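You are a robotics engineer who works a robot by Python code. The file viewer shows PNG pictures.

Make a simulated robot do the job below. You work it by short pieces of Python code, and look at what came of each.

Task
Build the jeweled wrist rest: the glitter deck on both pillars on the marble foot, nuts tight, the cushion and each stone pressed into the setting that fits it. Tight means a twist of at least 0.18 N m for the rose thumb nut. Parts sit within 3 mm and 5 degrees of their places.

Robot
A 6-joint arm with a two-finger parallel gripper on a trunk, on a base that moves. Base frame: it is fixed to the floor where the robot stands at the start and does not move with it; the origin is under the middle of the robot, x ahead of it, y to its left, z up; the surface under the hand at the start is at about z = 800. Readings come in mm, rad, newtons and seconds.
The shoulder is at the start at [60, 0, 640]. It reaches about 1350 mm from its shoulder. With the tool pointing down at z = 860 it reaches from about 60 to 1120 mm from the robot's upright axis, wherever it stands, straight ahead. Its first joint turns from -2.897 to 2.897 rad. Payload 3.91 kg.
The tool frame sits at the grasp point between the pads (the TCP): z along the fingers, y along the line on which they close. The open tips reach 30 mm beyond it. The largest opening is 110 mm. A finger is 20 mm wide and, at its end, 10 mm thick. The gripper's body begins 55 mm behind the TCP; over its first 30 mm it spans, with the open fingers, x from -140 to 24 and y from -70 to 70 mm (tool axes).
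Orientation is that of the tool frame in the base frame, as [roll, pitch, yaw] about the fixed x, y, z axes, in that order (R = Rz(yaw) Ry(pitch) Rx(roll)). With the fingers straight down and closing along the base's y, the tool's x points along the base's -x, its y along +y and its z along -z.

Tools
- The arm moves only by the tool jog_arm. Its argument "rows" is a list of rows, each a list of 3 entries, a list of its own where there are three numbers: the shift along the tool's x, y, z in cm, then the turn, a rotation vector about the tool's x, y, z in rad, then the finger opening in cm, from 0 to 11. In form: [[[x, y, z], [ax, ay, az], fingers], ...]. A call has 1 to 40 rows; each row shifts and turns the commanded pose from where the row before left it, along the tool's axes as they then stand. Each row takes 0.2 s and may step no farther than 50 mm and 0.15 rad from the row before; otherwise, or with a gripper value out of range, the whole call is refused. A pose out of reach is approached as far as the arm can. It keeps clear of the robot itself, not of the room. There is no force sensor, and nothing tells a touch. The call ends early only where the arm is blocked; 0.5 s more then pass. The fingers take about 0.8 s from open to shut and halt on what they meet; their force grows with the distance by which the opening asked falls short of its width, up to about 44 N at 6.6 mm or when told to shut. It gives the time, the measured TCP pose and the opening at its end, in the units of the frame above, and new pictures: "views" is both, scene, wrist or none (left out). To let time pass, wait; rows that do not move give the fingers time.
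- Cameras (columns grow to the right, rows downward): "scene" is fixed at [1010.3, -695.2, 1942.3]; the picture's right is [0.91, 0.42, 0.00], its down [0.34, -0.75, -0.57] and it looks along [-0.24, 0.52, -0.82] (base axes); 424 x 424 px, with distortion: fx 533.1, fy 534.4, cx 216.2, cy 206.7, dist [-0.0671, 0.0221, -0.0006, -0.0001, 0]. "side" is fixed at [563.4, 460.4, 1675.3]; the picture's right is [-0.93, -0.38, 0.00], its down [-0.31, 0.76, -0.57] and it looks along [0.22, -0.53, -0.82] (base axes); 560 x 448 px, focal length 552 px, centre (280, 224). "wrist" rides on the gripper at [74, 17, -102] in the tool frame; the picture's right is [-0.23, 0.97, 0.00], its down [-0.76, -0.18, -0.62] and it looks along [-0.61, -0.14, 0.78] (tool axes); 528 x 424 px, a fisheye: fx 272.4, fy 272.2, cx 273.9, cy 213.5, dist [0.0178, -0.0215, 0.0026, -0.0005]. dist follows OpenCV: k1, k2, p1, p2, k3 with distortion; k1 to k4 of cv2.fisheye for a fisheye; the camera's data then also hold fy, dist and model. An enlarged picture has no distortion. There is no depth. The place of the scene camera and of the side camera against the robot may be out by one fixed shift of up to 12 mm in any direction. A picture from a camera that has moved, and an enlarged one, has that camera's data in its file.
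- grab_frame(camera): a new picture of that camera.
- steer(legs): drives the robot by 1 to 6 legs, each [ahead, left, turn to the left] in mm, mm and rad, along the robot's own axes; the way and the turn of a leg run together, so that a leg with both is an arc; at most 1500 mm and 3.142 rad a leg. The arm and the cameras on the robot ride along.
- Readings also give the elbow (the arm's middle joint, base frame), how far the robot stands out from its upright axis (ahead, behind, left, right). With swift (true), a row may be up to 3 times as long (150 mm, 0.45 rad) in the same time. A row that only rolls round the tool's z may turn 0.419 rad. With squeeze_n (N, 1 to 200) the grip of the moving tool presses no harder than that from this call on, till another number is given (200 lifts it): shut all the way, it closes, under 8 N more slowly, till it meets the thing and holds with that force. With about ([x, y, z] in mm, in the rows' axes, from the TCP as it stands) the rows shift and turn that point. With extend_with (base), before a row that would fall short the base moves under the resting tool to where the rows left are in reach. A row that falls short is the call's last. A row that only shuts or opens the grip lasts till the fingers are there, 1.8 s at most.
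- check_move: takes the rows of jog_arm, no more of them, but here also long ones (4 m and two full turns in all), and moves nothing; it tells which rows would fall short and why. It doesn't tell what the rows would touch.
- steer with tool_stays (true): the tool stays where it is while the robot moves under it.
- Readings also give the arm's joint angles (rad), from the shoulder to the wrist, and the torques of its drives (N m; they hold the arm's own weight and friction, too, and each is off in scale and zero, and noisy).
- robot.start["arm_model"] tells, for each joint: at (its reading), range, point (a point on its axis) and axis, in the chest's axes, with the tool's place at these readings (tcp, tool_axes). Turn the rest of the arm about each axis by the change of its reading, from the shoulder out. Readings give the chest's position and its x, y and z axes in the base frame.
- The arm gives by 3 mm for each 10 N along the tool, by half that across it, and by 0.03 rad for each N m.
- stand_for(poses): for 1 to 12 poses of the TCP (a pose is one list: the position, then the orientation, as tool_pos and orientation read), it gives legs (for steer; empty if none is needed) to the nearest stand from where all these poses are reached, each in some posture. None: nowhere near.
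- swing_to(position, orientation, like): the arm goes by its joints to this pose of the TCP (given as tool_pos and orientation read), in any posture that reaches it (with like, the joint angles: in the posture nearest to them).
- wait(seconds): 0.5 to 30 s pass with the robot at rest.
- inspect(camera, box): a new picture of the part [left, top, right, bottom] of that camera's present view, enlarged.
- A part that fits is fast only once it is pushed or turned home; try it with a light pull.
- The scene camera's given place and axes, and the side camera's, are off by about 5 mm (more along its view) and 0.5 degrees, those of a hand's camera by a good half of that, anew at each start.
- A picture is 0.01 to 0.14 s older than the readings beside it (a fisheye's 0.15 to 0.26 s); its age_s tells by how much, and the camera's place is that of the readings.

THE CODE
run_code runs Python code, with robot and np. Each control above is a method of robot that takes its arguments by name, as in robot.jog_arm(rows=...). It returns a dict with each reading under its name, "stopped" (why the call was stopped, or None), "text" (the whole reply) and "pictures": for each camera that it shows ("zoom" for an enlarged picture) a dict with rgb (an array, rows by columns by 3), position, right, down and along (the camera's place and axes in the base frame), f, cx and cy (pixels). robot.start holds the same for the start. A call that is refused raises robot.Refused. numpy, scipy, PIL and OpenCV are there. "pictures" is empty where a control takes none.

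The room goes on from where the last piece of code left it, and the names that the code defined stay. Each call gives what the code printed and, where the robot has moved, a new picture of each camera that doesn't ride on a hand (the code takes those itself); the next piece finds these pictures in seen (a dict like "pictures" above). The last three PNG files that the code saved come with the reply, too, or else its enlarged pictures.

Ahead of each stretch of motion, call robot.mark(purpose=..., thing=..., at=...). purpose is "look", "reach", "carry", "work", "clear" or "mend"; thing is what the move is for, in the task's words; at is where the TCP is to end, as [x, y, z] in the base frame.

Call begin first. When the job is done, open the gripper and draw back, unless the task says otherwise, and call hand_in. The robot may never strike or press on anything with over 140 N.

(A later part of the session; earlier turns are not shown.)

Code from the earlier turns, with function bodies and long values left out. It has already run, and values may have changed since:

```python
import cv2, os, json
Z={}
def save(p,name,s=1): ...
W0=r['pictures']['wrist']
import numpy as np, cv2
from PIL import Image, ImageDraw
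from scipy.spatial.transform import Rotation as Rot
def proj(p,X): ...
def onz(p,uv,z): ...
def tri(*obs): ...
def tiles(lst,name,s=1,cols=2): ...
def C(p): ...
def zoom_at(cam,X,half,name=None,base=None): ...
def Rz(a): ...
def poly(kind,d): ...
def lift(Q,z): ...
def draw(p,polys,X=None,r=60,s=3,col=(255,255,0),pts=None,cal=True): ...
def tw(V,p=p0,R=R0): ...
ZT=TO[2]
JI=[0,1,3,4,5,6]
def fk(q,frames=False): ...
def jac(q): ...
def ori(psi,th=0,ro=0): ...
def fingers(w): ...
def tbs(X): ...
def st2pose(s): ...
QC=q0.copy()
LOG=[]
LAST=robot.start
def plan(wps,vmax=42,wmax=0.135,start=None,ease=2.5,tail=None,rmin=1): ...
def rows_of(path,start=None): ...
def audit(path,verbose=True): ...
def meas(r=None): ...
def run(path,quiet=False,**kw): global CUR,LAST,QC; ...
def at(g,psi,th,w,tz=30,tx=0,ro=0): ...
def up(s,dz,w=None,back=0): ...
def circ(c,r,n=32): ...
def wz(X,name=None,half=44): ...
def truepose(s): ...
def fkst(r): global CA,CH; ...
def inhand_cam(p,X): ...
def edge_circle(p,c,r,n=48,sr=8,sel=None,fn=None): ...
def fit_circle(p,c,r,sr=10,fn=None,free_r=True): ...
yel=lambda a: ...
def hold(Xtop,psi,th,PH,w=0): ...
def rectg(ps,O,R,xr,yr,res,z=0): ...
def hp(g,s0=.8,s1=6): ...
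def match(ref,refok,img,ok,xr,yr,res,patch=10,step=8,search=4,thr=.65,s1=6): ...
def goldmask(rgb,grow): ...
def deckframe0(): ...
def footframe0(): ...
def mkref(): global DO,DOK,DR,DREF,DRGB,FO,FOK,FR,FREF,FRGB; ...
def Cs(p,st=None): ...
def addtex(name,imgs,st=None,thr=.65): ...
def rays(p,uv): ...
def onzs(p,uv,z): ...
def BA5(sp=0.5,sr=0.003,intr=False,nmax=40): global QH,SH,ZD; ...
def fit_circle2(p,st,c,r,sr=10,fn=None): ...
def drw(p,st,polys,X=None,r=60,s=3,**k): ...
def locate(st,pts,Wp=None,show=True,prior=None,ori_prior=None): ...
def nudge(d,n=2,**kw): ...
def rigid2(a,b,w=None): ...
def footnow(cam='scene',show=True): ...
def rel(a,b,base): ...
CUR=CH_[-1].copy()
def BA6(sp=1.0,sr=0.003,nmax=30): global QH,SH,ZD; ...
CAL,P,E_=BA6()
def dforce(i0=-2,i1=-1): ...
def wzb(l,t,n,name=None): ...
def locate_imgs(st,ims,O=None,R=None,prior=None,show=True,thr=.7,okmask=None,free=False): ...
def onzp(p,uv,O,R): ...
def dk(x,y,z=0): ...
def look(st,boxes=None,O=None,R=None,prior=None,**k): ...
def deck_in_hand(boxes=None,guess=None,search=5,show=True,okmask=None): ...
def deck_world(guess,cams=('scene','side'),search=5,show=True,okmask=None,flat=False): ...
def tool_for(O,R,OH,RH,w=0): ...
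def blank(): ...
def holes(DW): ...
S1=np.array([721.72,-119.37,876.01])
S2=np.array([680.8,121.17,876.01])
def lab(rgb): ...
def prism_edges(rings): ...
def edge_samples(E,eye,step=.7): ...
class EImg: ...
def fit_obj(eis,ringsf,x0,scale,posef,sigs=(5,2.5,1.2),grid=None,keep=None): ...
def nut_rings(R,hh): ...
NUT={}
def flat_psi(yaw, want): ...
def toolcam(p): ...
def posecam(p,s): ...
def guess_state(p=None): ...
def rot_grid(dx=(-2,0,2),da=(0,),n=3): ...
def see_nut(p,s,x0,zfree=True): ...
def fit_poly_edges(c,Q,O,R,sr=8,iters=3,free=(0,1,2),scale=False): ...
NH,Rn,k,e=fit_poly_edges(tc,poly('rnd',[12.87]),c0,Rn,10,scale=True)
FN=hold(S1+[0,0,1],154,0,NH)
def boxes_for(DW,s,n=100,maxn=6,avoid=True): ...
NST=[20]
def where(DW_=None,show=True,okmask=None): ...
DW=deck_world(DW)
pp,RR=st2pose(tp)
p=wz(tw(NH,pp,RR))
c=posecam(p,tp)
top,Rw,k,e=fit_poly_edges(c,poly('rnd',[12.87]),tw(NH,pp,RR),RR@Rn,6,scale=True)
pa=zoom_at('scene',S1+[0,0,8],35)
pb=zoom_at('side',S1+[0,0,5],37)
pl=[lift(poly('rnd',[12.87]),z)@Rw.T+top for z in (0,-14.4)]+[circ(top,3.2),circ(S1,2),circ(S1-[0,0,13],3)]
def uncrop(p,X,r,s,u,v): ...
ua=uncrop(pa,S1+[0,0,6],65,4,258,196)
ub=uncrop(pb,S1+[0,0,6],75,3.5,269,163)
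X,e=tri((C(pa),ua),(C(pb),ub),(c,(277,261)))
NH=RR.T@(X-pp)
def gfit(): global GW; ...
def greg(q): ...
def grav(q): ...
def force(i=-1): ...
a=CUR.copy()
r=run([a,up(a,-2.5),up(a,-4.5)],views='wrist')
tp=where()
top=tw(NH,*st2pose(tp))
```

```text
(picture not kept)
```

```python
FREE=[0,1,2,3,4,8,9,10,11,12,13,15,16,31,33]; gfit()
for i in range(4):
    r=nudge([0,0,-2.6],1,views='wrist'); W=r['pictures']['wrist']; F=force(); tp=where(show=False); top=tw(NH,*st2pose(tp)); print('F',F,'top-stud',top-S1,'true-cmd',(tp-CUR)[:3])
    if F[2]>2.5: break
blank()
```

```text
gravity fit rms [0.39 0.23 0.26 0.08 0.1  0.04]
t 60.8 stopped: None | meas [ 723.   -120.5   906.4   153.76    0.06   -0.09   24.5 ] | meas-cmd [-0.27 -0.24  1.94 -0.24  0.06  0.01] | tq [ -2.65 -21.87 -34.01   0.77  -0.13  -0.21]
F [-0.09 -3.82  1.24] top-stud [-0.2   0.52  8.81] true-cmd [-1.04  0.78  1.93]
t 61.6 stopped: None | meas [ 722.9  -119.8   903.4   153.87    0.17   -0.09   24.5 ] | meas-cmd [-0.37  0.46  1.54 -0.13  0.17  0.01] | tq [ -2.32 -22.46 -32.82   0.97   0.51  -0.33]
F [ 3.04 -4.09  1.56] top-stud [0.34 0.4  5.99] true-cmd [-0.47  0.66  1.71]
t 62.0 stopped: None | meas [ 723.1  -121.    900.3   153.76    0.06    0.03   24.6 ] | meas-cmd [-0.17 -0.74  1.04 -0.24  0.06  0.13] | tq [ -2.73 -22.28 -34.05   0.53  -0.35  -0.26]
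F [-0.47 -3.7   0.87] top-stud [-0.21  0.45  4.88] true-cmd [-1.08  0.73  3.2 ]
t 62.5 stopped: None | meas [ 723.   -121.    900.3   153.87    0.17    0.03   24.6 ] | meas-cmd [-0.27 -0.74  3.64 -0.13  0.17  0.13] | tq [ -1.37 -19.26 -26.39   0.71   1.28  -0.23]
F [ 8.53 -3.67  9.34] top-stud [-0.27  0.02  2.91] true-cmd [-1.11  0.29  3.82]
at 62 s; pictures: scene, side, a.png
```

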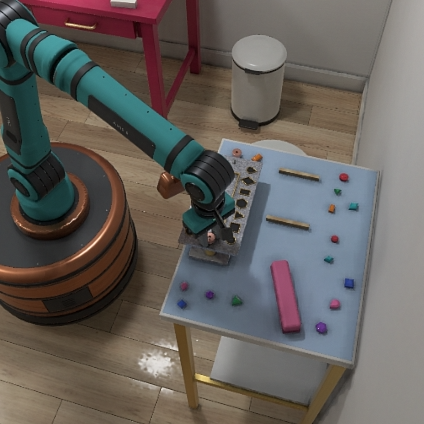

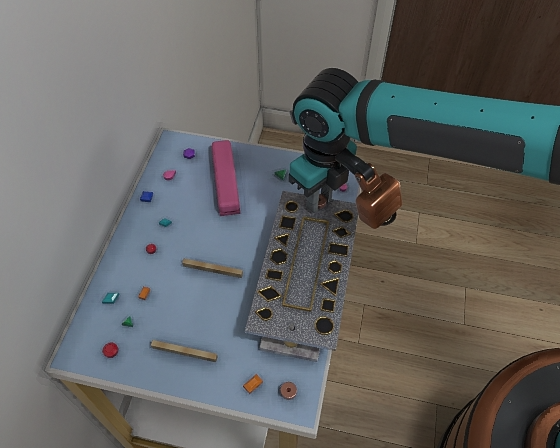

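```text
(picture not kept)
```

```python
def turn(deg,ax,dz=0,step=.14,d=(0,0),**kw):
    "turn about the vertical through tool point ax; deg<0 is clockwise from above"
    p,R=st2pose(CUR); c=p+R@ax; n=max(1,int(np.ceil(abs(np.radians(deg))/step))); path=[]
    for i in range(1,n+1):
        s=CUR.copy(); s[3]+=deg*i/n; s[:3]=c-ori(*s[3:6])@ax+[d[0]*min(1,2*i/n),d[1]*min(1,2*i/n),dz*i/n]; path.append(s)
    return run(path,**kw)
def t6(i=-1): return LOG[i][3][5]-grav(LOG[i][2])[5]
robot.mark(purpose='work',thing='rose thumb nut',at=[round(float(x),1) for x in FN[:3]])
r=turn(-90,NH,dz=0.8,d=(0.5,-0.5),views='wrist',squeeze_n=16); W=r['pictures']['wrist']
DW=deck_world(DW); tp=where(); top=tw(NH,*st2pose(tp)); print('F',force(),'t6 %.2f'%t6(),'top-deck',DW[1].T@(top-DW[0]),r['grip_width'])
p=wz(top); save(draw(posecam(p,tp),[lift(poly('rnd',[12.87]),0)@(st2pose(tp)[1]@Rn).T+top],s=1,cal=False),'a.png')
```

```text
t 65.4 stopped: None | meas [ 722.7  -121.    899.9    64.43    0.      0.26   24.8 ] | meas-cmd [ 0.26 -0.03  2.44  0.43  0.    0.36] | tq [  1.43 -22.37 -29.02  -0.39   1.54  -0.24]
deck world: n [160, 730] med 0.015 O [700.47   0.28 862.78] normal(deg) [-0.01 -0.01] yaw 9.79
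s27 n 177 med 0.020 sd 0.03 true [ 722.01 -119.97  900.13   64.73    0.01    0.24] true-cmd [-0.44  1.    2.67  0.73  0.01  0.34]
F [9.07 0.83 4.35] t6 0.02 top-deck [   1.54 -121.57   15.81] 24.8
at 65 s; pictures: scene, side, a.png
```

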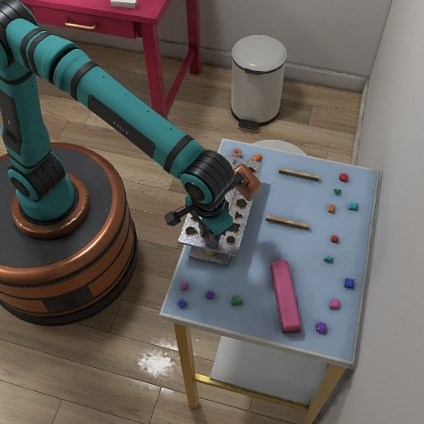

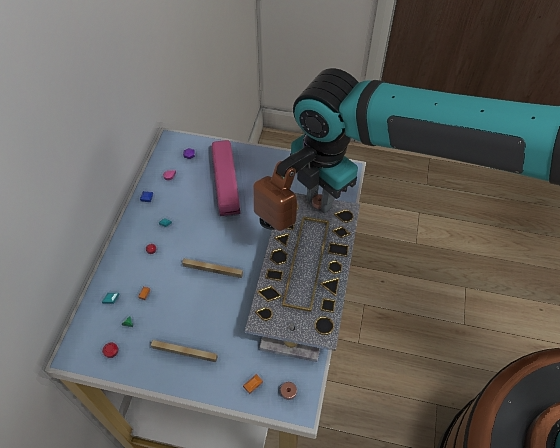

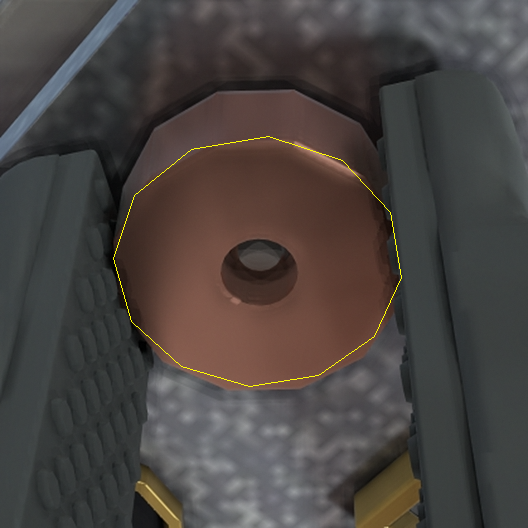

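```python
Rn=st2pose(tp)[1].T@fit_poly_edges(posecam(p,tp),poly('rnd',[12.87]),top,st2pose(tp)[1]@Rn@Rz(.26),6)[1]
def nutstate(show=True):
    global W,tp
    W=robot.grab_frame(camera='wrist')['pictures']['wrist']; tp=where(show=False); pp,RR=st2pose(tp); top=tw(NH,pp,RR); p=wz(top)
    O,R,k,e=fit_poly_edges(posecam(p,tp),poly('rnd',[12.87]),top,RR@Rn,6); slip=np.degrees(Rot.from_matrix((RR@Rn).T@R).as_rotvec()[2])
    print('psi %.1f'%tp[3],'F',force(),'t6 %.2f'%t6(),'top in deck',DW[1].T@(O-DW[0]),'slip %.1f'%slip,'e %.2f'%e,'w',LAST['grip_width'],'psi lag %.2f'%(tp[3]-CUR[3]))
    return draw(posecam(p,tp),[lift(poly('rnd',[12.87]),0)@(RR@Rn).T+top],s=.7,cal=False)
ims=[]
for i in range(2):
    F=force(); r=turn(-115,NH,dz=-0.2,d=np.clip(F[:2]*.1,-1,1),step=.148,quiet=True); ims.append(nutstate())
    if abs(t6())>.15: break
print(LAST['text'].split('\n')[7]); tiles(ims,'a.png')
```

```text
psi -50.4 F [-0.8  -6.4   1.11] t6 -0.02 top in deck [   1.4  -123.43   15.35] slip 2.6 e 0.06 w 24.7 psi lag 0.59
psi -165.8 F [-6.91 -3.47  0.68] t6 0.03 top in deck [  -0.26 -121.37   15.02] slip 1.1 e 0.07 w 24.7 psi lag 0.22
joints allow a turn about the tool's z of: [0.175, -5.585]
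at 72 s; pictures: scene, side, a.png
```

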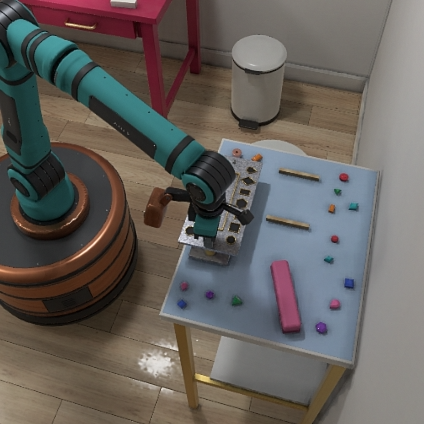

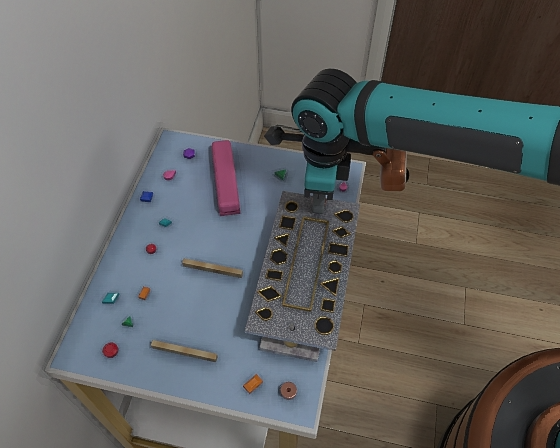

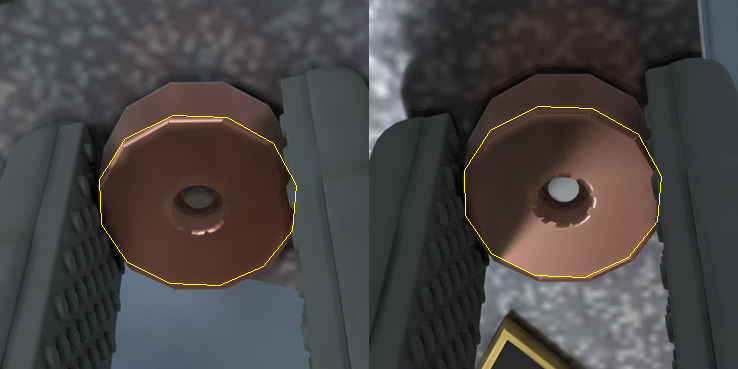

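```python
DW=deck_world(DW); tp=where(); pp,RR=st2pose(tp); top=tw(NH,pp,RR); p=wz(top); c=posecam(p,tp)
pa=zoom_at('scene',top,35); pb=zoom_at('side',top,37)
pl=[circ(top,3.2)]+[circ(DW[0]+DW[1]@[0.9,-122.1,z],1) for z in (0,5,10,15,20)]
tiles([drw(pa,None,pl,top,55,4.8),drw(pb,None,pl,top,66,4),draw(c,pl,s=1,cal=False)],'a.png',cols=3); top_=top.copy()
```

```text
deck world: n [273, 738] med 0.019 O [700.48   0.31 862.8 ] normal(deg) [-0.   -0.01] yaw 9.79
s30 n 796 med 0.013 sd 0.01 true [ 722.67 -119.55  899.36 -165.78   -0.29   -0.03] true-cmd [-2.1   1.14  2.3   0.22 -0.29  0.07]
at 72 s; pictures: a.png
```

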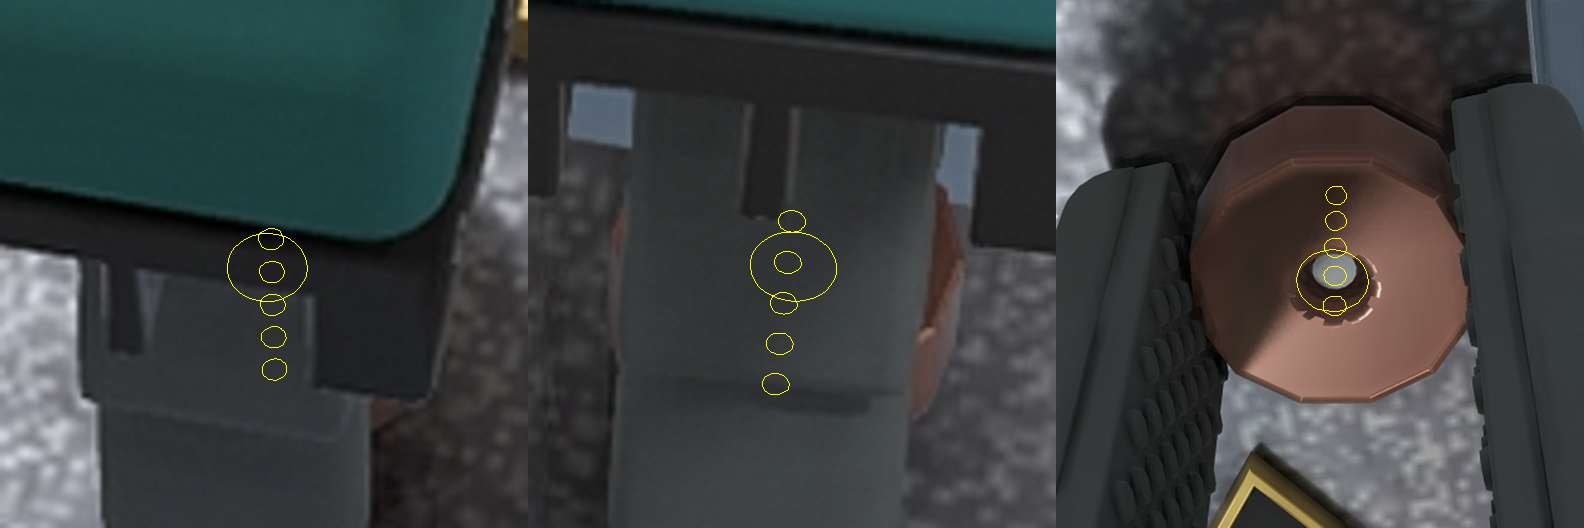

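```python
A1=onz(c,(279,271),DW[0][2]+13.2); print(A1,DW[1].T@(A1-DW[0]))
def roll(deg,w=None,dz=0,step=.41,**kw):
    n=max(1,int(np.ceil(abs(np.radians(deg))/step))); u=np.arange(1,n+1)/n
    if n>=6:
        n+=1; v=np.ones(n); v[0]=v[-1]=.5; u=np.cumsum(v)/v.sum()
    path=[]
    for a in u:
        s=CUR.copy(); s[3]+=deg*a; s[2]+=dz*a
        if w is not None: s[6]=w
        path.append(s)
    return np.array(path)
def runroll(path,**kw):
    "pure rolls about the tool's z"
    global CUR,QC,LAST
    rows=rows_of(path)
    for rw in rows:
        if abs(rw[1][2])>.15: rw[0]=[0,0,0]; rw[1][0]=rw[1][1]=0
    r=robot.jog_arm(rows=rows,**kw); CUR=np.array(path[-1]).copy(); LAST=r; QC=np.array(r['joint angles'])[JI]
    LOG.append((CUR.copy(),meas(),QC.copy(),np.array(r['joint torques'])[JI],r['t']))
    if r['stopped']: print('stopped',r['stopped'])
    return r
print(CUR)
OFF=np.array([-1.7,0.8,2.3,0,0,0,0])
a=CUR.copy(); a[6]=35; b=a.copy(); b[:2]=A1[:2]-OFF[:2]; b[2]-=0.3; b[4:6]=0; print(b-CUR)
run([a,b],quiet=True); runroll(np.vstack([roll(300),[np.r_[CUR[:3],CUR[3]+300,0,0,0]]]),squeeze_n=16)
NH=np.array([0,0,21.3]); ims=[nutstate()]
F=force(); a=CUR.copy(); a[:2]+=np.clip(F[:2]*.08,-.8,.8); a[2]-=.3; a[3]-=5; run([a],quiet=True)
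runroll(roll(-145,step=.3)); ims.append(nutstate()); tiles(ims,'a.png')
```

```text
[ 721.64 -119.8   876.  ] [   0.42 -121.96   13.21]
[ 724.77 -120.69  897.06 -166.      0.     -0.1     0.  ]
[-1.44  0.09 -0.3   0.    0.    0.1  35.  ]
psi 134.2 F [1.8  2.75 0.9 ] t6 -0.01 top in deck [   0.87 -120.7    15.11] slip 2.0 e 0.08 w 25.2 psi lag 0.16
psi -15.3 F [ 2.14 -0.23  0.74] t6 -0.02 top in deck [   1.74 -123.2    14.59] slip 2.2 e 0.07 w 25.2 psi lag 0.74
at 81 s; pictures: scene, side, a.png
```

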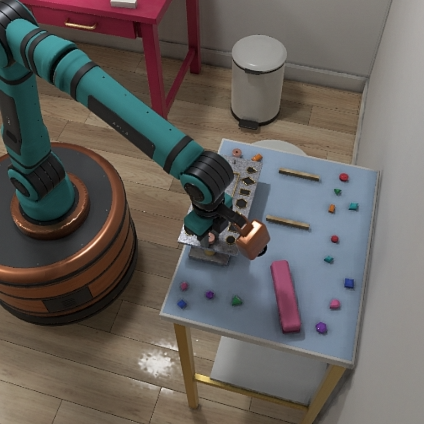

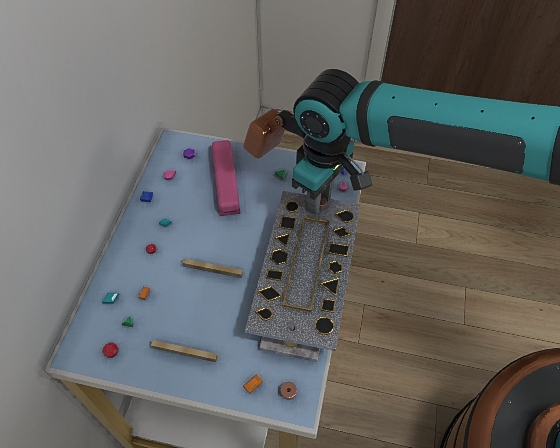

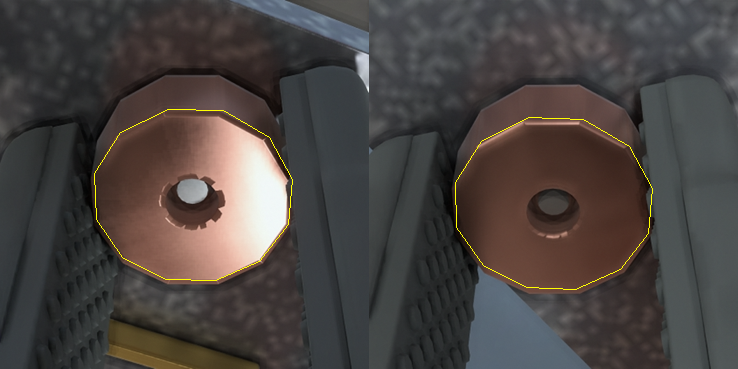

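```python
def tighten(stop_psi,chunk=38,lim=.26):
    while CUR[3]-3>stop_psi:
        t=abs(t6()); d=min(chunk if t<.1 else 5,CUR[3]-stop_psi)
        runroll(roll(-d,step=.24)); print('psi %.0f t6 %.2f lag %.2f w %.1f F'%(CUR[3],t6(),meas()[3]-CUR[3],LAST['grip_width']),force())
        if abs(t6())>lim: return True
    return False
print(tighten(-172)); tiles([nutstate()],'a.png',cols=1)
```

```text
psi -54 t6 -0.05 lag 0.17 w 25.2 F [ 5.18 -3.55  1.55]
psi -92 t6 -0.05 lag 0.12 w 25.2 F [ 0.39 -4.56  0.72]
psi -130 t6 -0.08 lag 0.13 w 25.2 F [-1.77 -3.04  0.67]
psi -168 t6 0.07 lag -0.14 w 25.2 F [-1.78 -1.61  0.4 ]
psi -172 t6 0.01 lag 0.19 w 25.2 F [-4.2   0.99  0.39]
False
psi -171.4 F [-4.2   0.99  0.39] t6 0.01 top in deck [   0.19 -121.81   14.19] slip 4.7 e 0.05 w 25.2 psi lag 0.59
at 87 s; pictures: scene, side, a.png
```

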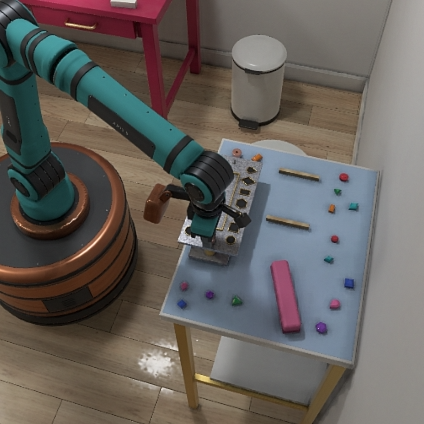

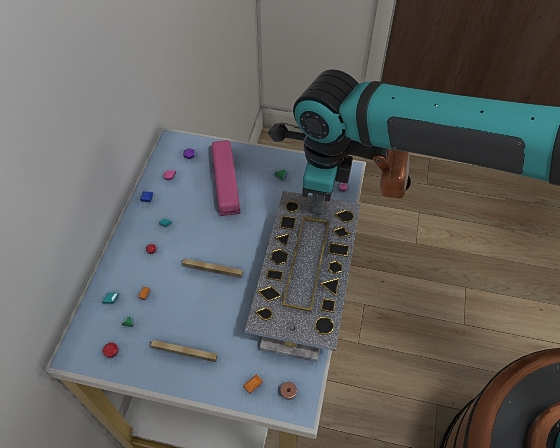

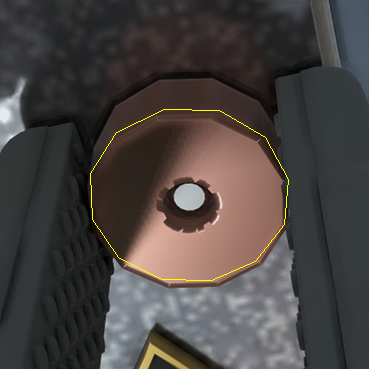

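```python
def regrip(deg,sq=16):
    run([up(CUR,0,w=35)],quiet=True); p_=roll(deg); runroll(np.vstack([p_,[np.r_[p_[-1][:6],0]]]),squeeze_n=sq)
regrip(270+3); print(LAST['grip_width'],t6())
print(tighten(-172,chunk=28)); tiles([nutstate()],'a.png',cols=1)
```

```text
25.4 0.061284505284444624
psi 73 t6 0.00 lag 0.37 w 25.4 F [ 3.13 -0.18  0.78]
psi 45 t6 0.09 lag 0.07 w 25.4 F [ 2.73 -0.94  1.7 ]
psi 17 t6 -0.08 lag 0.05 w 25.4 F [ 4.68 -3.31 -1.12]
psi -11 t6 -0.10 lag 0.25 w 24.8 F [ 1.55 -0.2  -1.47]
psi -39 t6 -0.02 lag 0.06 w 25.5 F [ 4.29 -2.61  1.25]
psi -67 t6 0.02 lag 0.33 w 25.5 F [ 0.04 -5.13  0.81]
psi -95 t6 -0.01 lag 0.20 w 25.5 F [ 1.34 -8.41 -1.17]
psi -123 t6 -0.01 lag 0.18 w 25.0 F [ 0.22 -4.71 -1.32]
psi -151 t6 -0.03 lag -0.18 w 25.0 F [ 1.01 -4.68 -1.19]
psi -172 t6 0.07 lag 0.37 w 25.0 F [ 6.61 -3.86 -0.85]
False
psi -170.9 F [ 6.61 -3.86 -0.85] t6 0.07 top in deck [   0.38 -121.84   13.53] slip 3.6 e 0.05 w 25.0 psi lag 1.13
at 103 s; pictures: scene, side, a.png
```

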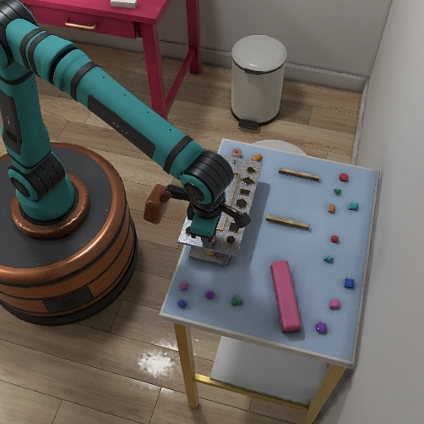

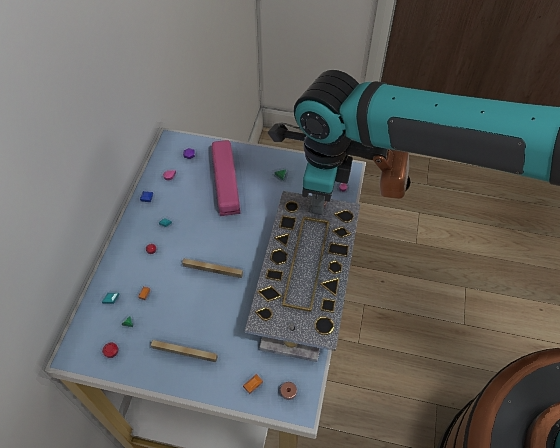

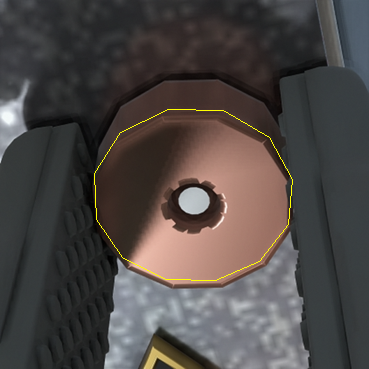

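```python
def tighten(stop_psi,chunk=110,lim=.26):
    while CUR[3]-3>stop_psi:
        t=abs(t6()); d=min(chunk if t<.16 else 5,CUR[3]-stop_psi)
        runroll(roll(-d,step=.35)); print('psi %.0f t6 %.2f lag %.2f w %.1f F'%(CUR[3],t6(),meas()[3]-CUR[3],LAST['grip_width']),force())
        if abs(t6())>lim: return True
    return False
def regrip(deg,sq=16,d=(0,0,0)):
    a=up(CUR,0,w=35); a[:3]+=d; run([a],quiet=True); p_=roll(deg); runroll(np.vstack([p_,[np.r_[p_[-1][:6],0]]]),squeeze_n=sq)
regrip(303,d=(0.25,-0.4,-0.8)); print(LAST['grip_width'],t6())
print(tighten(-172,chunk=76)); tiles([nutstate()],'a.png',cols=1)
```

```text
24.1 0.03132738615465283
psi 55 t6 0.09 lag -0.08 w 23.5 F [ 4.65 -2.82 -0.94]
psi -21 t6 -0.01 lag 0.17 w 23.5 F [-0.6  -5.66  0.29]
psi -97 t6 -0.10 lag -0.04 w 23.5 F [-0.41 -5.31 -1.8 ]
psi -172 t6 0.02 lag 0.08 w 23.5 F [-4.92 -2.06 -2.2 ]
False
psi -171.2 F [-4.92 -2.06 -2.2 ] t6 0.02 top in deck [   0.27 -121.72   12.46] slip 7.9 e 0.06 w 23.5 psi lag 0.83
at 114 s; pictures: scene, side, a.png
```

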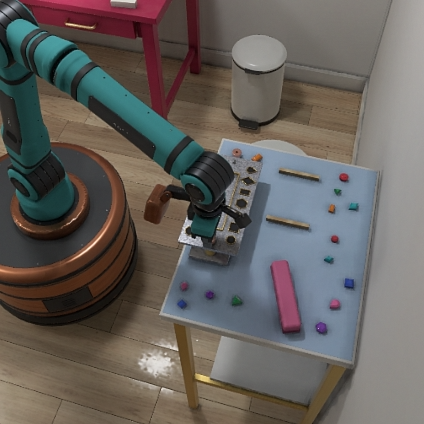

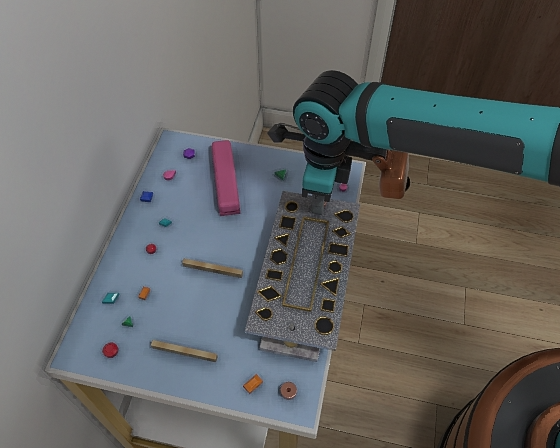

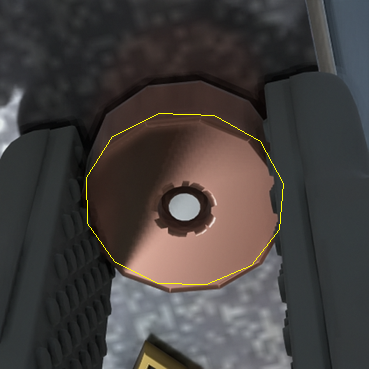

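```python
regrip(306,sq=20,d=(0,-0.3,-0.8)); print(LAST['grip_width'],t6()); a=nutstate()
print(tighten(-172,chunk=62)); tiles([a,nutstate()],'a.png')
```

```text
24.4 -0.05868584345606925
psi 134.3 F [ 2.86 -0.16 -1.59] t6 -0.06 top in deck [   1.12 -120.89   12.73] slip 0.6 e 0.05 w 24.4 psi lag 0.33
psi 72 t6 0.01 lag 0.34 w 24.4 F [-0.19  3.52 -2.17]
psi 10 t6 0.10 lag 0.29 w 24.4 F [ 1.05 -0.22 -2.  ]
psi -52 t6 0.00 lag 0.17 w 24.3 F [ 1.37 -0.62  0.56]
psi -114 t6 0.08 lag 0.46 w 24.3 F [ 3.24 -0.51  0.94]
psi -172 t6 0.11 lag 0.54 w 23.3 F [-1.76 -2.05  0.42]
False
psi -171.5 F [-1.76 -2.05  0.42] t6 0.11 top in deck [   0.66 -121.73   12.58] slip 7.5 e 0.08 w 23.3 psi lag 0.46
at 126 s; pictures: scene, side, a.png
```

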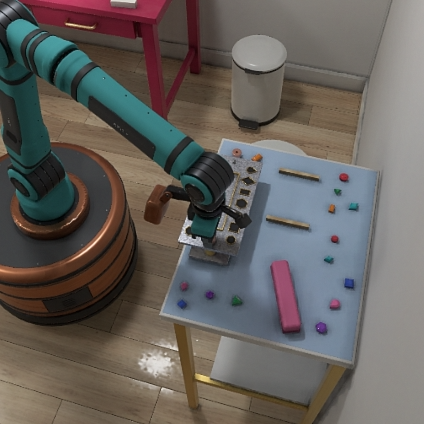

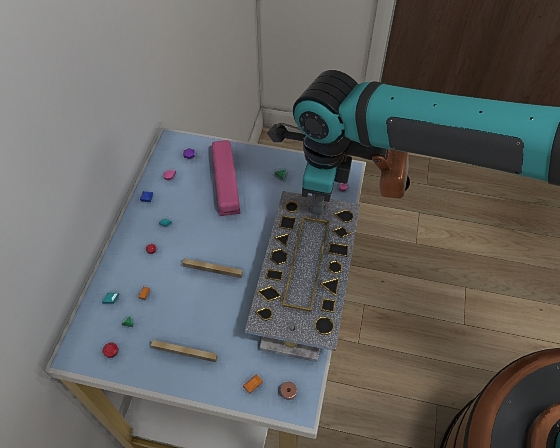

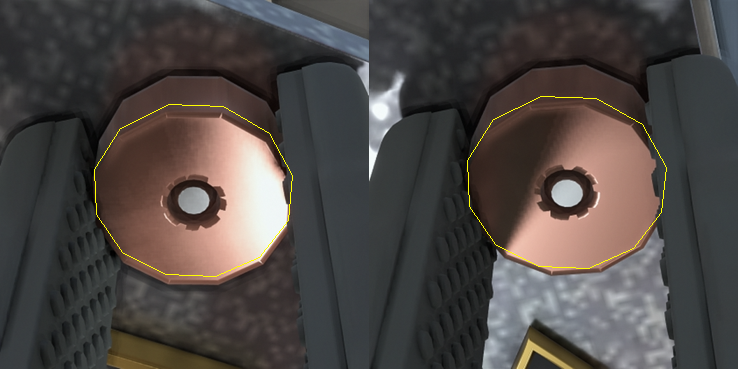

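```python
import glob
def load(f):
    j=json.load(open(f[:-4]+'.json')); return j,np.array(Image.open(f).convert('RGB'))
fs=sorted(glob.glob('pics/*_zoom.png'),key=lambda f:int(os.path.basename(f).split('_')[0]))
print(len(fs)); sel=[]
for f in fs[-140:]:
    j,a=load(f)
    if a.shape==(528,528,3) and abs(j.get('f',0)-1600)<120 and abs(j.get('cx',0)-310)<60 and abs(j.get('cy',0)-470)<70: sel.append((f,j,a))
print([(s_[0],s_[1]['f']) for s_ in sel]); print(sel[-1][1])
out=[]
for f,j,a in sel[-10:]:
    out.append(np.array(Image.fromarray(a).crop((190,205,350,365)).resize((320,320),Image.BICUBIC)))
tiles(out,'a.png',cols=5)
```

```text
591
[('pics/581_zoom.png', 1578.0), ('pics/591_zoom.png', 1569.0), ('pics/600_zoom.png', 1573.5), ('pics/624_zoom.png', 1573.5), ('pics/635_zoom.png', 1569.0), ('pics/645_zoom.png', 1566.8), ('pics/659_zoom.png', 1569.0), ('pics/680_zoom.png', 1569.0), ('pics/695_zoom.png', 1569.0), ('pics/705_zoom.png', 1569.0), ('pics/718_zoom.png', 1573.5)]
{'position': [798.0, -127.1, 999.0], 'right': [-0.082, -0.9967, -0.0014], 'down': [-0.7811, 0.0634, 0.6211], 'along': [-0.619, 0.052, -0.7837], 'f': 1573.5, 'cx': 306.0, 'cy': 484.1, 'age_s': 0.18}
at 126 s; pictures: a.png
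```

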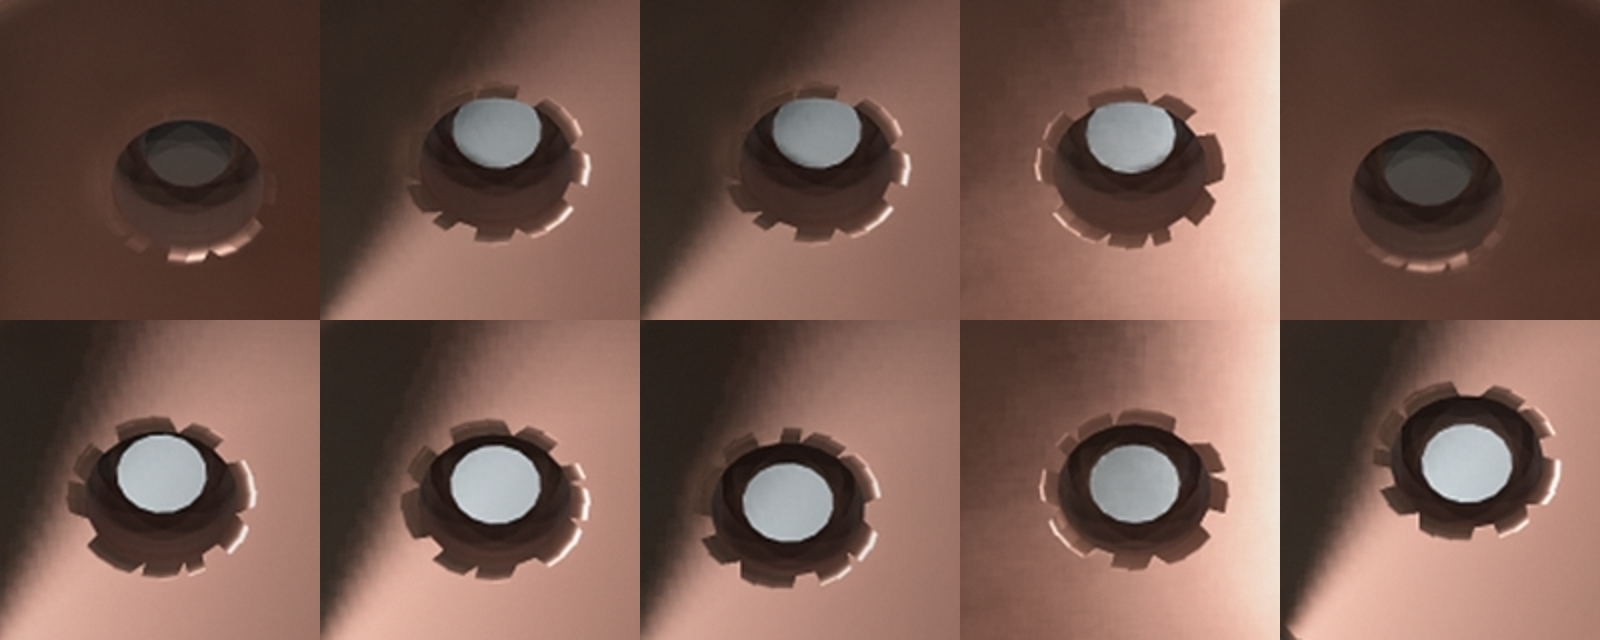

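```python
a=CUR.copy(); b=a.copy(); b[3]-=1.5; c=a.copy(); c[3]-=3
r=run([a,a,b,c],squeeze_n=34); print('t6 %.2f'%t6(),r['grip_width'])
tiles([nutstate()],'a.png',cols=1); DW=deck_world(DW)
```

```text
t 127.4 stopped: None | meas [ 723.2  -120.3   897.3  -173.93    0.11    0.09   23.3 ] | meas-cmd [-0.53  0.78  2.44  1.07  0.11  0.09] | tq [  1.46 -21.9  -34.06  -0.42  -0.22  -0.04]
t6 0.22 23.3
psi -173.5 F [0.58 2.15 1.16] t6 0.22 top in deck [   0.68 -121.93   12.54] slip 7.3 e 0.07 w 23.3 psi lag 1.48
deck world: n [265, 743] med 0.019 O [700.45   0.29 862.76] normal(deg) [ 0.   -0.02] yaw 9.76
at 127 s; pictures: scene, side, a.png
```

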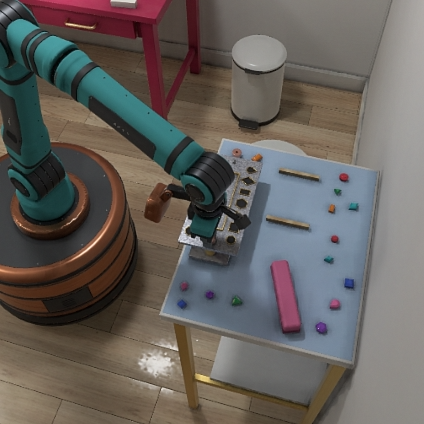

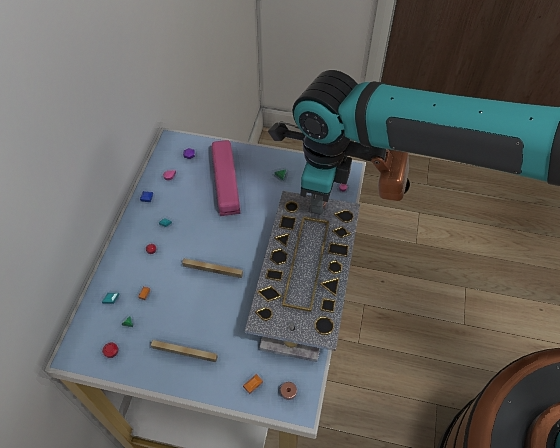

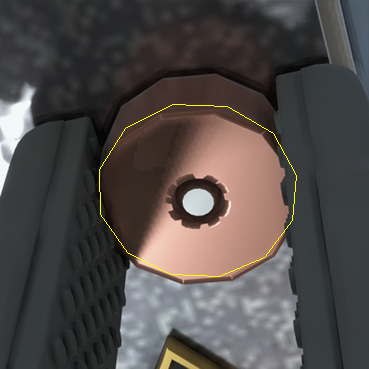

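```python
regrip(64,sq=36); print(LAST['grip_width'],'t6 %.2f'%t6()); a=nutstate()
for i in range(8):
    runroll(roll(-6,step=.06)); print('psi %.0f t6 %.2f lag %.2f w %.1f F'%(CUR[3],t6(),meas()[3]-CUR[3],LAST['grip_width']),force())
    if t6()>.36: break
tiles([a,nutstate()],'a.png'); DW=deck_world(DW)
```

```text
24.9 t6 0.04
psi -110.7 F [1.33 0.38 1.31] t6 0.04 top in deck [   0.34 -122.83   12.77] slip 4.5 e 0.06 w 24.9 psi lag 0.27
psi -117 t6 0.11 lag 0.54 w 24.6 F [ 3.68 -0.28  0.81]
psi -123 t6 0.03 lag 0.47 w 23.8 F [-2.06 -1.14 -1.92]
psi -129 t6 0.11 lag 0.80 w 23.3 F [ 2.44 -0.05 -1.27]
psi -135 t6 0.33 lag 1.12 w 23.3 F [ 3.46 -0.25 -2.05]
psi -141 t6 0.28 lag 0.99 w 23.3 F [ 1.07 -4.73 -2.  ]
psi -147 t6 0.40 lag 1.32 w 23.4 F [ 3.09 -1.03 -1.39]
psi -145.0 F [ 3.09 -1.03 -1.39] t6 0.40 top in deck [   1.07 -121.34   12.84] slip 7.2 e 0.09 w 23.4 psi lag 2.04
deck world: n [268, 732] med 0.019 O [700.32   0.2  862.76] normal(deg) [ 0.   -0.02] yaw 9.69
at 135 s; pictures: scene, side, a.png
```

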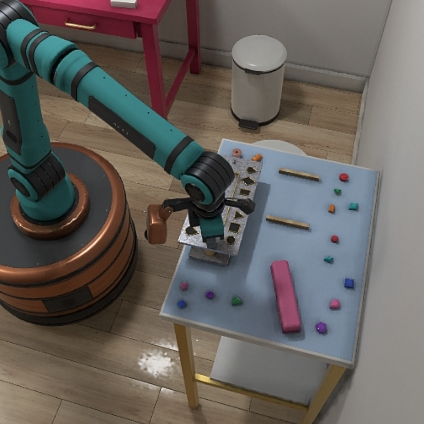

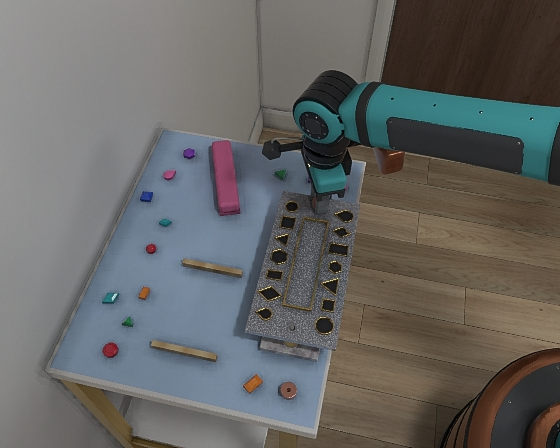

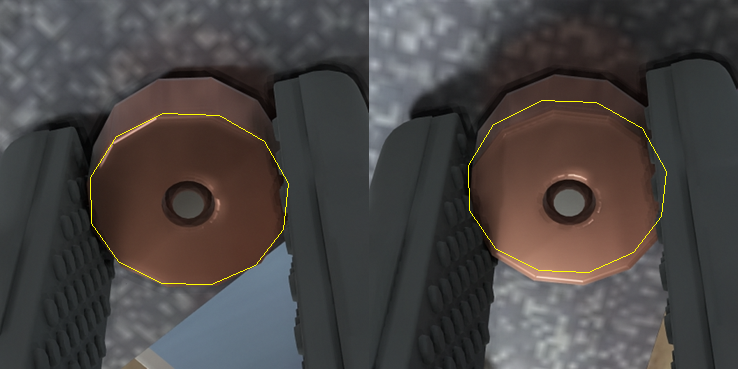

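```python
def nutyaw(p,s,z,a0):
    c=posecam(p,s); O=np.array([A1[0],A1[1],z]); best=None
    e=EImg(c); x,sc=fit_obj([e],lambda x:[lift(poly('rnd',[x[4]]),-10),lift(poly('rnd',[x[4]]),0)],[A1[0],A1[1],a0,z,12.8],[.4,.4,.04,0,.1],lambda x:(np.array([x[0],x[1],x[3]]),Rz(x[2])),sigs=(4,2,1.2),grid=[np.array([0,0,a,0.]) for a in range(-6,7,2)])
    return np.degrees(x[2])%30,x[:2]-A1[:2],x[4]
print(nutyaw(wz(A1),tp,A1[2],np.radians(0)))
robot.mark(purpose='clear',thing='rose thumb nut',at=[round(float(x),1) for x in up(CUR,30)[:3]])
r=run([up(CUR,0,w=38)],views='wrist'); W=r['pictures']['wrist']; tp=where(); p=wz(A1); print(nutyaw(p,tp,A1[2],0))
Z['nut1_done']=p; NUT1_DONE=tp.copy()
OFF=np.array([-1.5,1.8,2.5,0,0,0,0])
GN=at([*NUT['nut2'][:2],ZT+5],flat_psi(NUT['nut2'][2],168),0,40); print(GN); PRE=up(GN,20)-OFF
w1=up(CUR,22); w1[3]+=8; w2=up(CUR,40); w2[:2]=CUR[:2]*.75+PRE[:2]*.25; w2[3]=CUR[3]+95; w3=up(PRE,0); w3[2]=w2[2]; w3[:2]=CUR[:2]*.08+PRE[:2]*.92; w3[3]-=45; w4=up(PRE,28); w4[3]-=5
path=plan([w1,w2,w3,w4,PRE],vmax=36,wmax=.33,ease=3); audit(path)
robot.mark(purpose='reach',thing='second rose thumb nut',at=[round(float(x),1) for x in GN[:3]])
r=run(path,views='wrist',swift=True); W=r['pictures']['wrist']
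wz(P['nut2'],'w_nut2'); tiles([W,Z['w_nut2']],'a.png')
```

```text
(np.float64(29.700409876875714), array([ 0.17, -0.15]), np.float64(13.092233180745124))
t 136.1 stopped: None | meas [ 723.3  -119.3   899.7  -146.65    0.17   -0.09   38.1 ] | meas-cmd [-0.43  1.78  4.84  0.35  0.17 -0.09] | tq [ -0.42 -22.26 -34.75  -0.38  -0.07  -0.25]
s41 n 605 med 0.016 sd 0.01 true [ 721.8  -119.29  898.02 -146.56    0.23   -0.09] true-cmd [-1.93  1.79  3.16  0.44  0.23 -0.09]
(np.float64(29.187785167203984), array([-0.12, -0.27]), np.float64(13.094688155381398))
[655.03 197.52 833.79 153.51   0.     0.    40.  ]
rows 20 min wall 241 body-z 108 tip-z 22.5 joint margin 0.64 q end [-0.32  0.1   1.87  0.    1.17 -2.36]
t 141.6 stopped: None | meas [653.5  197.3  851.7  153.93   0.06   0.09  39.7 ] | meas-cmd [-3.03  1.58  0.41  0.42  0.06  0.09] | tq [ -0.06 -20.09 -33.37  -0.24  -0.28  -0.25]
at 142 s; pictures: scene, side, a.png
```

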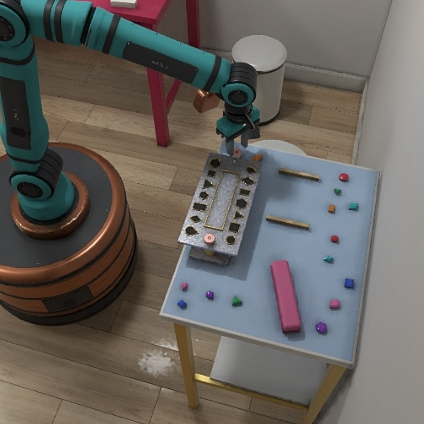

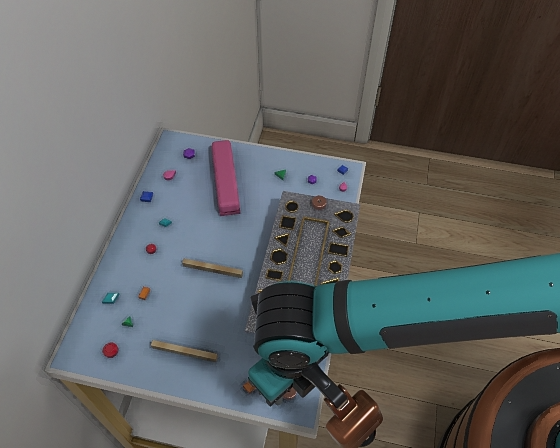

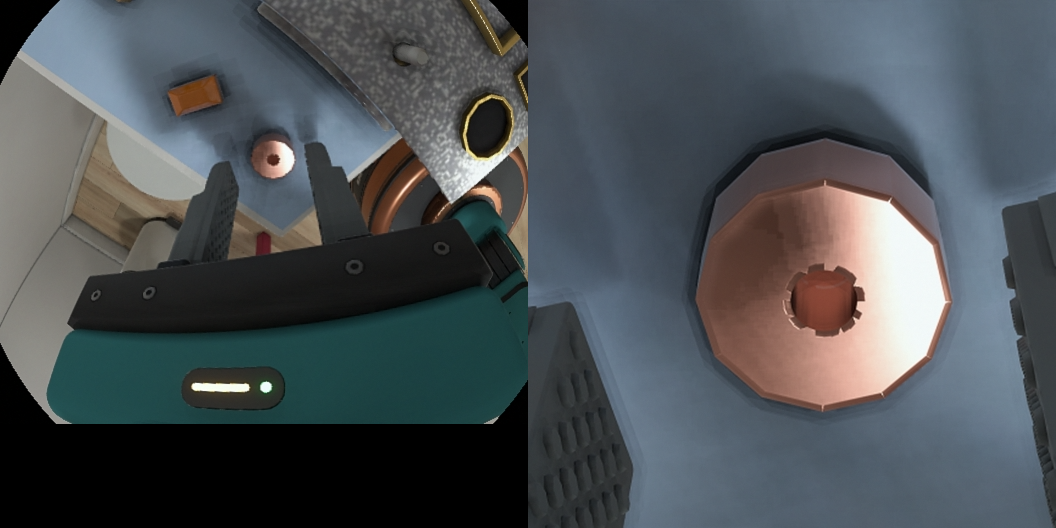

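```python
tp=where(); c=posecam(Z['w_nut2'],tp)
for z in (ZT+14.0,):
    O=onz(c,(824-528,296),z); O,R,k,e=fit_poly_edges(c,poly('rnd',[13]),O,Rz(NUT['nut2'][2]),4,scale=True); yaw=np.arctan2(R[1,0],R[0,0]); print(O,k,e,np.degrees(yaw)%30)
ps=wz(S2,'w_stud2'); cs_=posecam(ps,tp); Z['stud2_cam']=cs_
G=at([O[0],O[1],ZT+5],flat_psi(yaw,154),0,40); T=CUR+(G-tp); T[6]=40; print(G-tp)
w1=CUR+(T-CUR)*[.9,.9,.45,1,1,1,1]
r=run(np.vstack([plan([w1,T],vmax=12,ease=2),up(T,0,w=0)]),views='wrist',squeeze_n=30); W=r['pictures']['wrist']; print(r['grip_width'])
tp=where(); pp,RR=st2pose(tp); p=wz(O); c=posecam(p,tp)
O2,R2,k,e=fit_poly_edges(c,poly('rnd',[12.9]),np.r_[tp[:2],O[2]],R,8,scale=True); NH=RR.T@(O2-pp); Rn=RR.T@R2; print(NH,k,e)
tiles([draw(cs_,[circ(S2,2),circ(S2-[0,0,13.2],3)],s=1,cal=False),draw(c,[lift(poly('rnd',[12.9*k]),0)@R2.T+O2],s=1,cal=False)],'a.png')
```

```text
s42 n 211 med 0.009 sd 0.04 true [656.11 198.84 852.5  153.79   0.15   0.12] true-cmd [-0.42  3.12  1.21  0.28  0.15  0.12]
[655.48 197.77 812.79] 0.9752365003190495 0.06557556261029358 20.032460289025742
[ -0.63  -1.07 -18.71   1.24  -0.15  -0.12   0.  ]
t 143.7 stopped: None | meas [653.6  195.4  834.7  155.08  -0.    -0.15  25.  ] | meas-cmd [-2.3   0.75  2.12  0.32  0.15 -0.03] | tq [ -1.1  -20.43 -33.95  -0.22   0.13  -0.25]
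25.0
s43 n 177 med 0.011 sd 0.04 true [654.62 195.32 834.59 154.93   0.02  -0.04] true-cmd [-1.28  0.67  2.01  0.18  0.17  0.08]
[-0.17 -0.48 21.8 ] 0.9892292263438611 0.06500587430528718
at 144 s; pictures: scene, side, a.png
```

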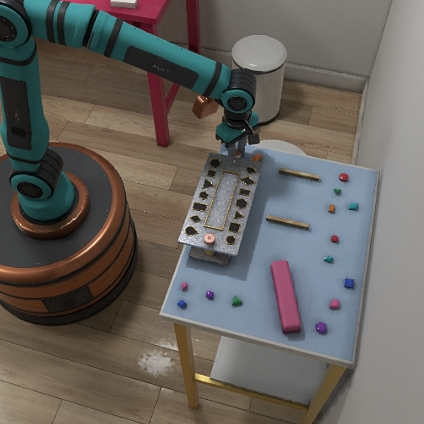

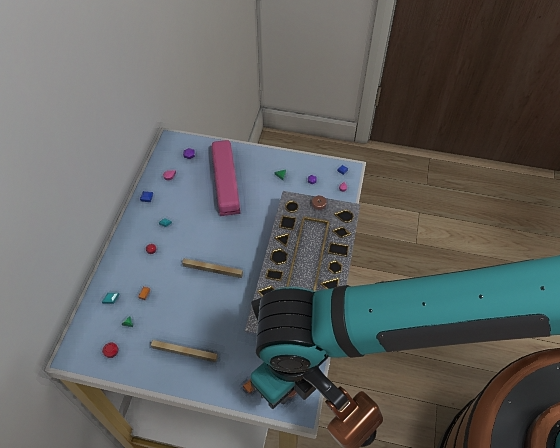

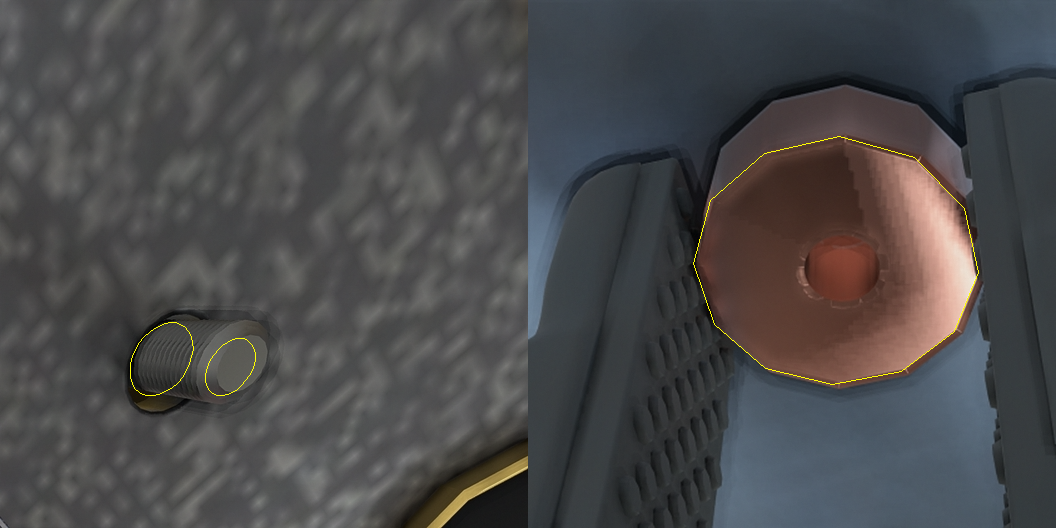

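```python
NH=RR.T@(onz(c,(314,269),O[2]+.2)-pp); print(NH)
S2[2]=DW[0][2]+14.2; S2[:2]=onz(cs_,(237,364),S2[2])[:2]; print(S2,DW[1].T@(S2-DW[0]))
OFF=np.array([-1.2,1.6,2.3,0.1,0.05,0.05,0])
H=hold(S2+[0,0,14+4],172,0,NH)-OFF; FN=hold(S2,172,0,NH)
w1=up(CUR,48); w2=up(H,13); w2[:2]=CUR[:2]*.6+H[:2]*.4; w2[3]-=8; w3=up(H,15); w3[:2]+=(CUR-H)[:2]*.12; w4=up(H,9)
path=plan([w1,w2,w3,w4,H],vmax=28,ease=3.5); audit(path); print(tbs(path[:,:3])[:,1:]-[0,30])
robot.mark(purpose='carry',thing='second rose thumb nut',at=[round(float(x),1) for x in FN[:3]])
r=run(path,views='wrist'); W=r['pictures']['wrist']; tp=where(); pp,RR=st2pose(tp); top=tw(NH,pp,RR); print('top-stud',top-S2,r['grip_width'])
p=wz(top); c=posecam(p,tp); pa=zoom_at('scene',top,35)
pl=[circ(top,3.2),circ(S2-[0,0,14.2],3)]
tiles([draw(c,pl,s=1,cal=False),drw(pa,None,pl,top-[0,0,10],60,4.4)],'a.png')
```

```text
[-0.23  0.01 21.6 ]
[681.12 121.04 876.96] [  1.42 122.35  14.16]
rows 10 min wall 290 body-z 93 tip-z 8.0 joint margin 0.19 q end [-0.19  0.09  1.77 -0.    1.29 -2.81]
[[495.6  806.85]
 [495.6  817.9 ]
 [495.6  835.77]
 [494.05 859.94]
 [482.31 882.75]
 [462.34 897.47]
 [438.45 898.98]
 [421.12 897.74]
 [417.07 888.53]
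 [417.07 884.26]]
t 146.4 stopped: None | meas [677.7  118.2  916.6  172.15  -0.11  -0.21  25.  ] | meas-cmd [-4.84 -1.22  2.34  0.25 -0.06 -0.16] | tq [ -0.57 -19.68 -34.22  -0.28  -0.19  -0.17]
s44 n 616 med 0.010 sd 0.01 true [679.06 118.61 917.11 172.1   -0.09  -0.14] true-cmd [-3.48 -0.8   2.85  0.2  -0.04 -0.09]
top-stud [-2.32 -2.45 18.55] 25.0
at 146 s; pictures: scene, side, a.png
```

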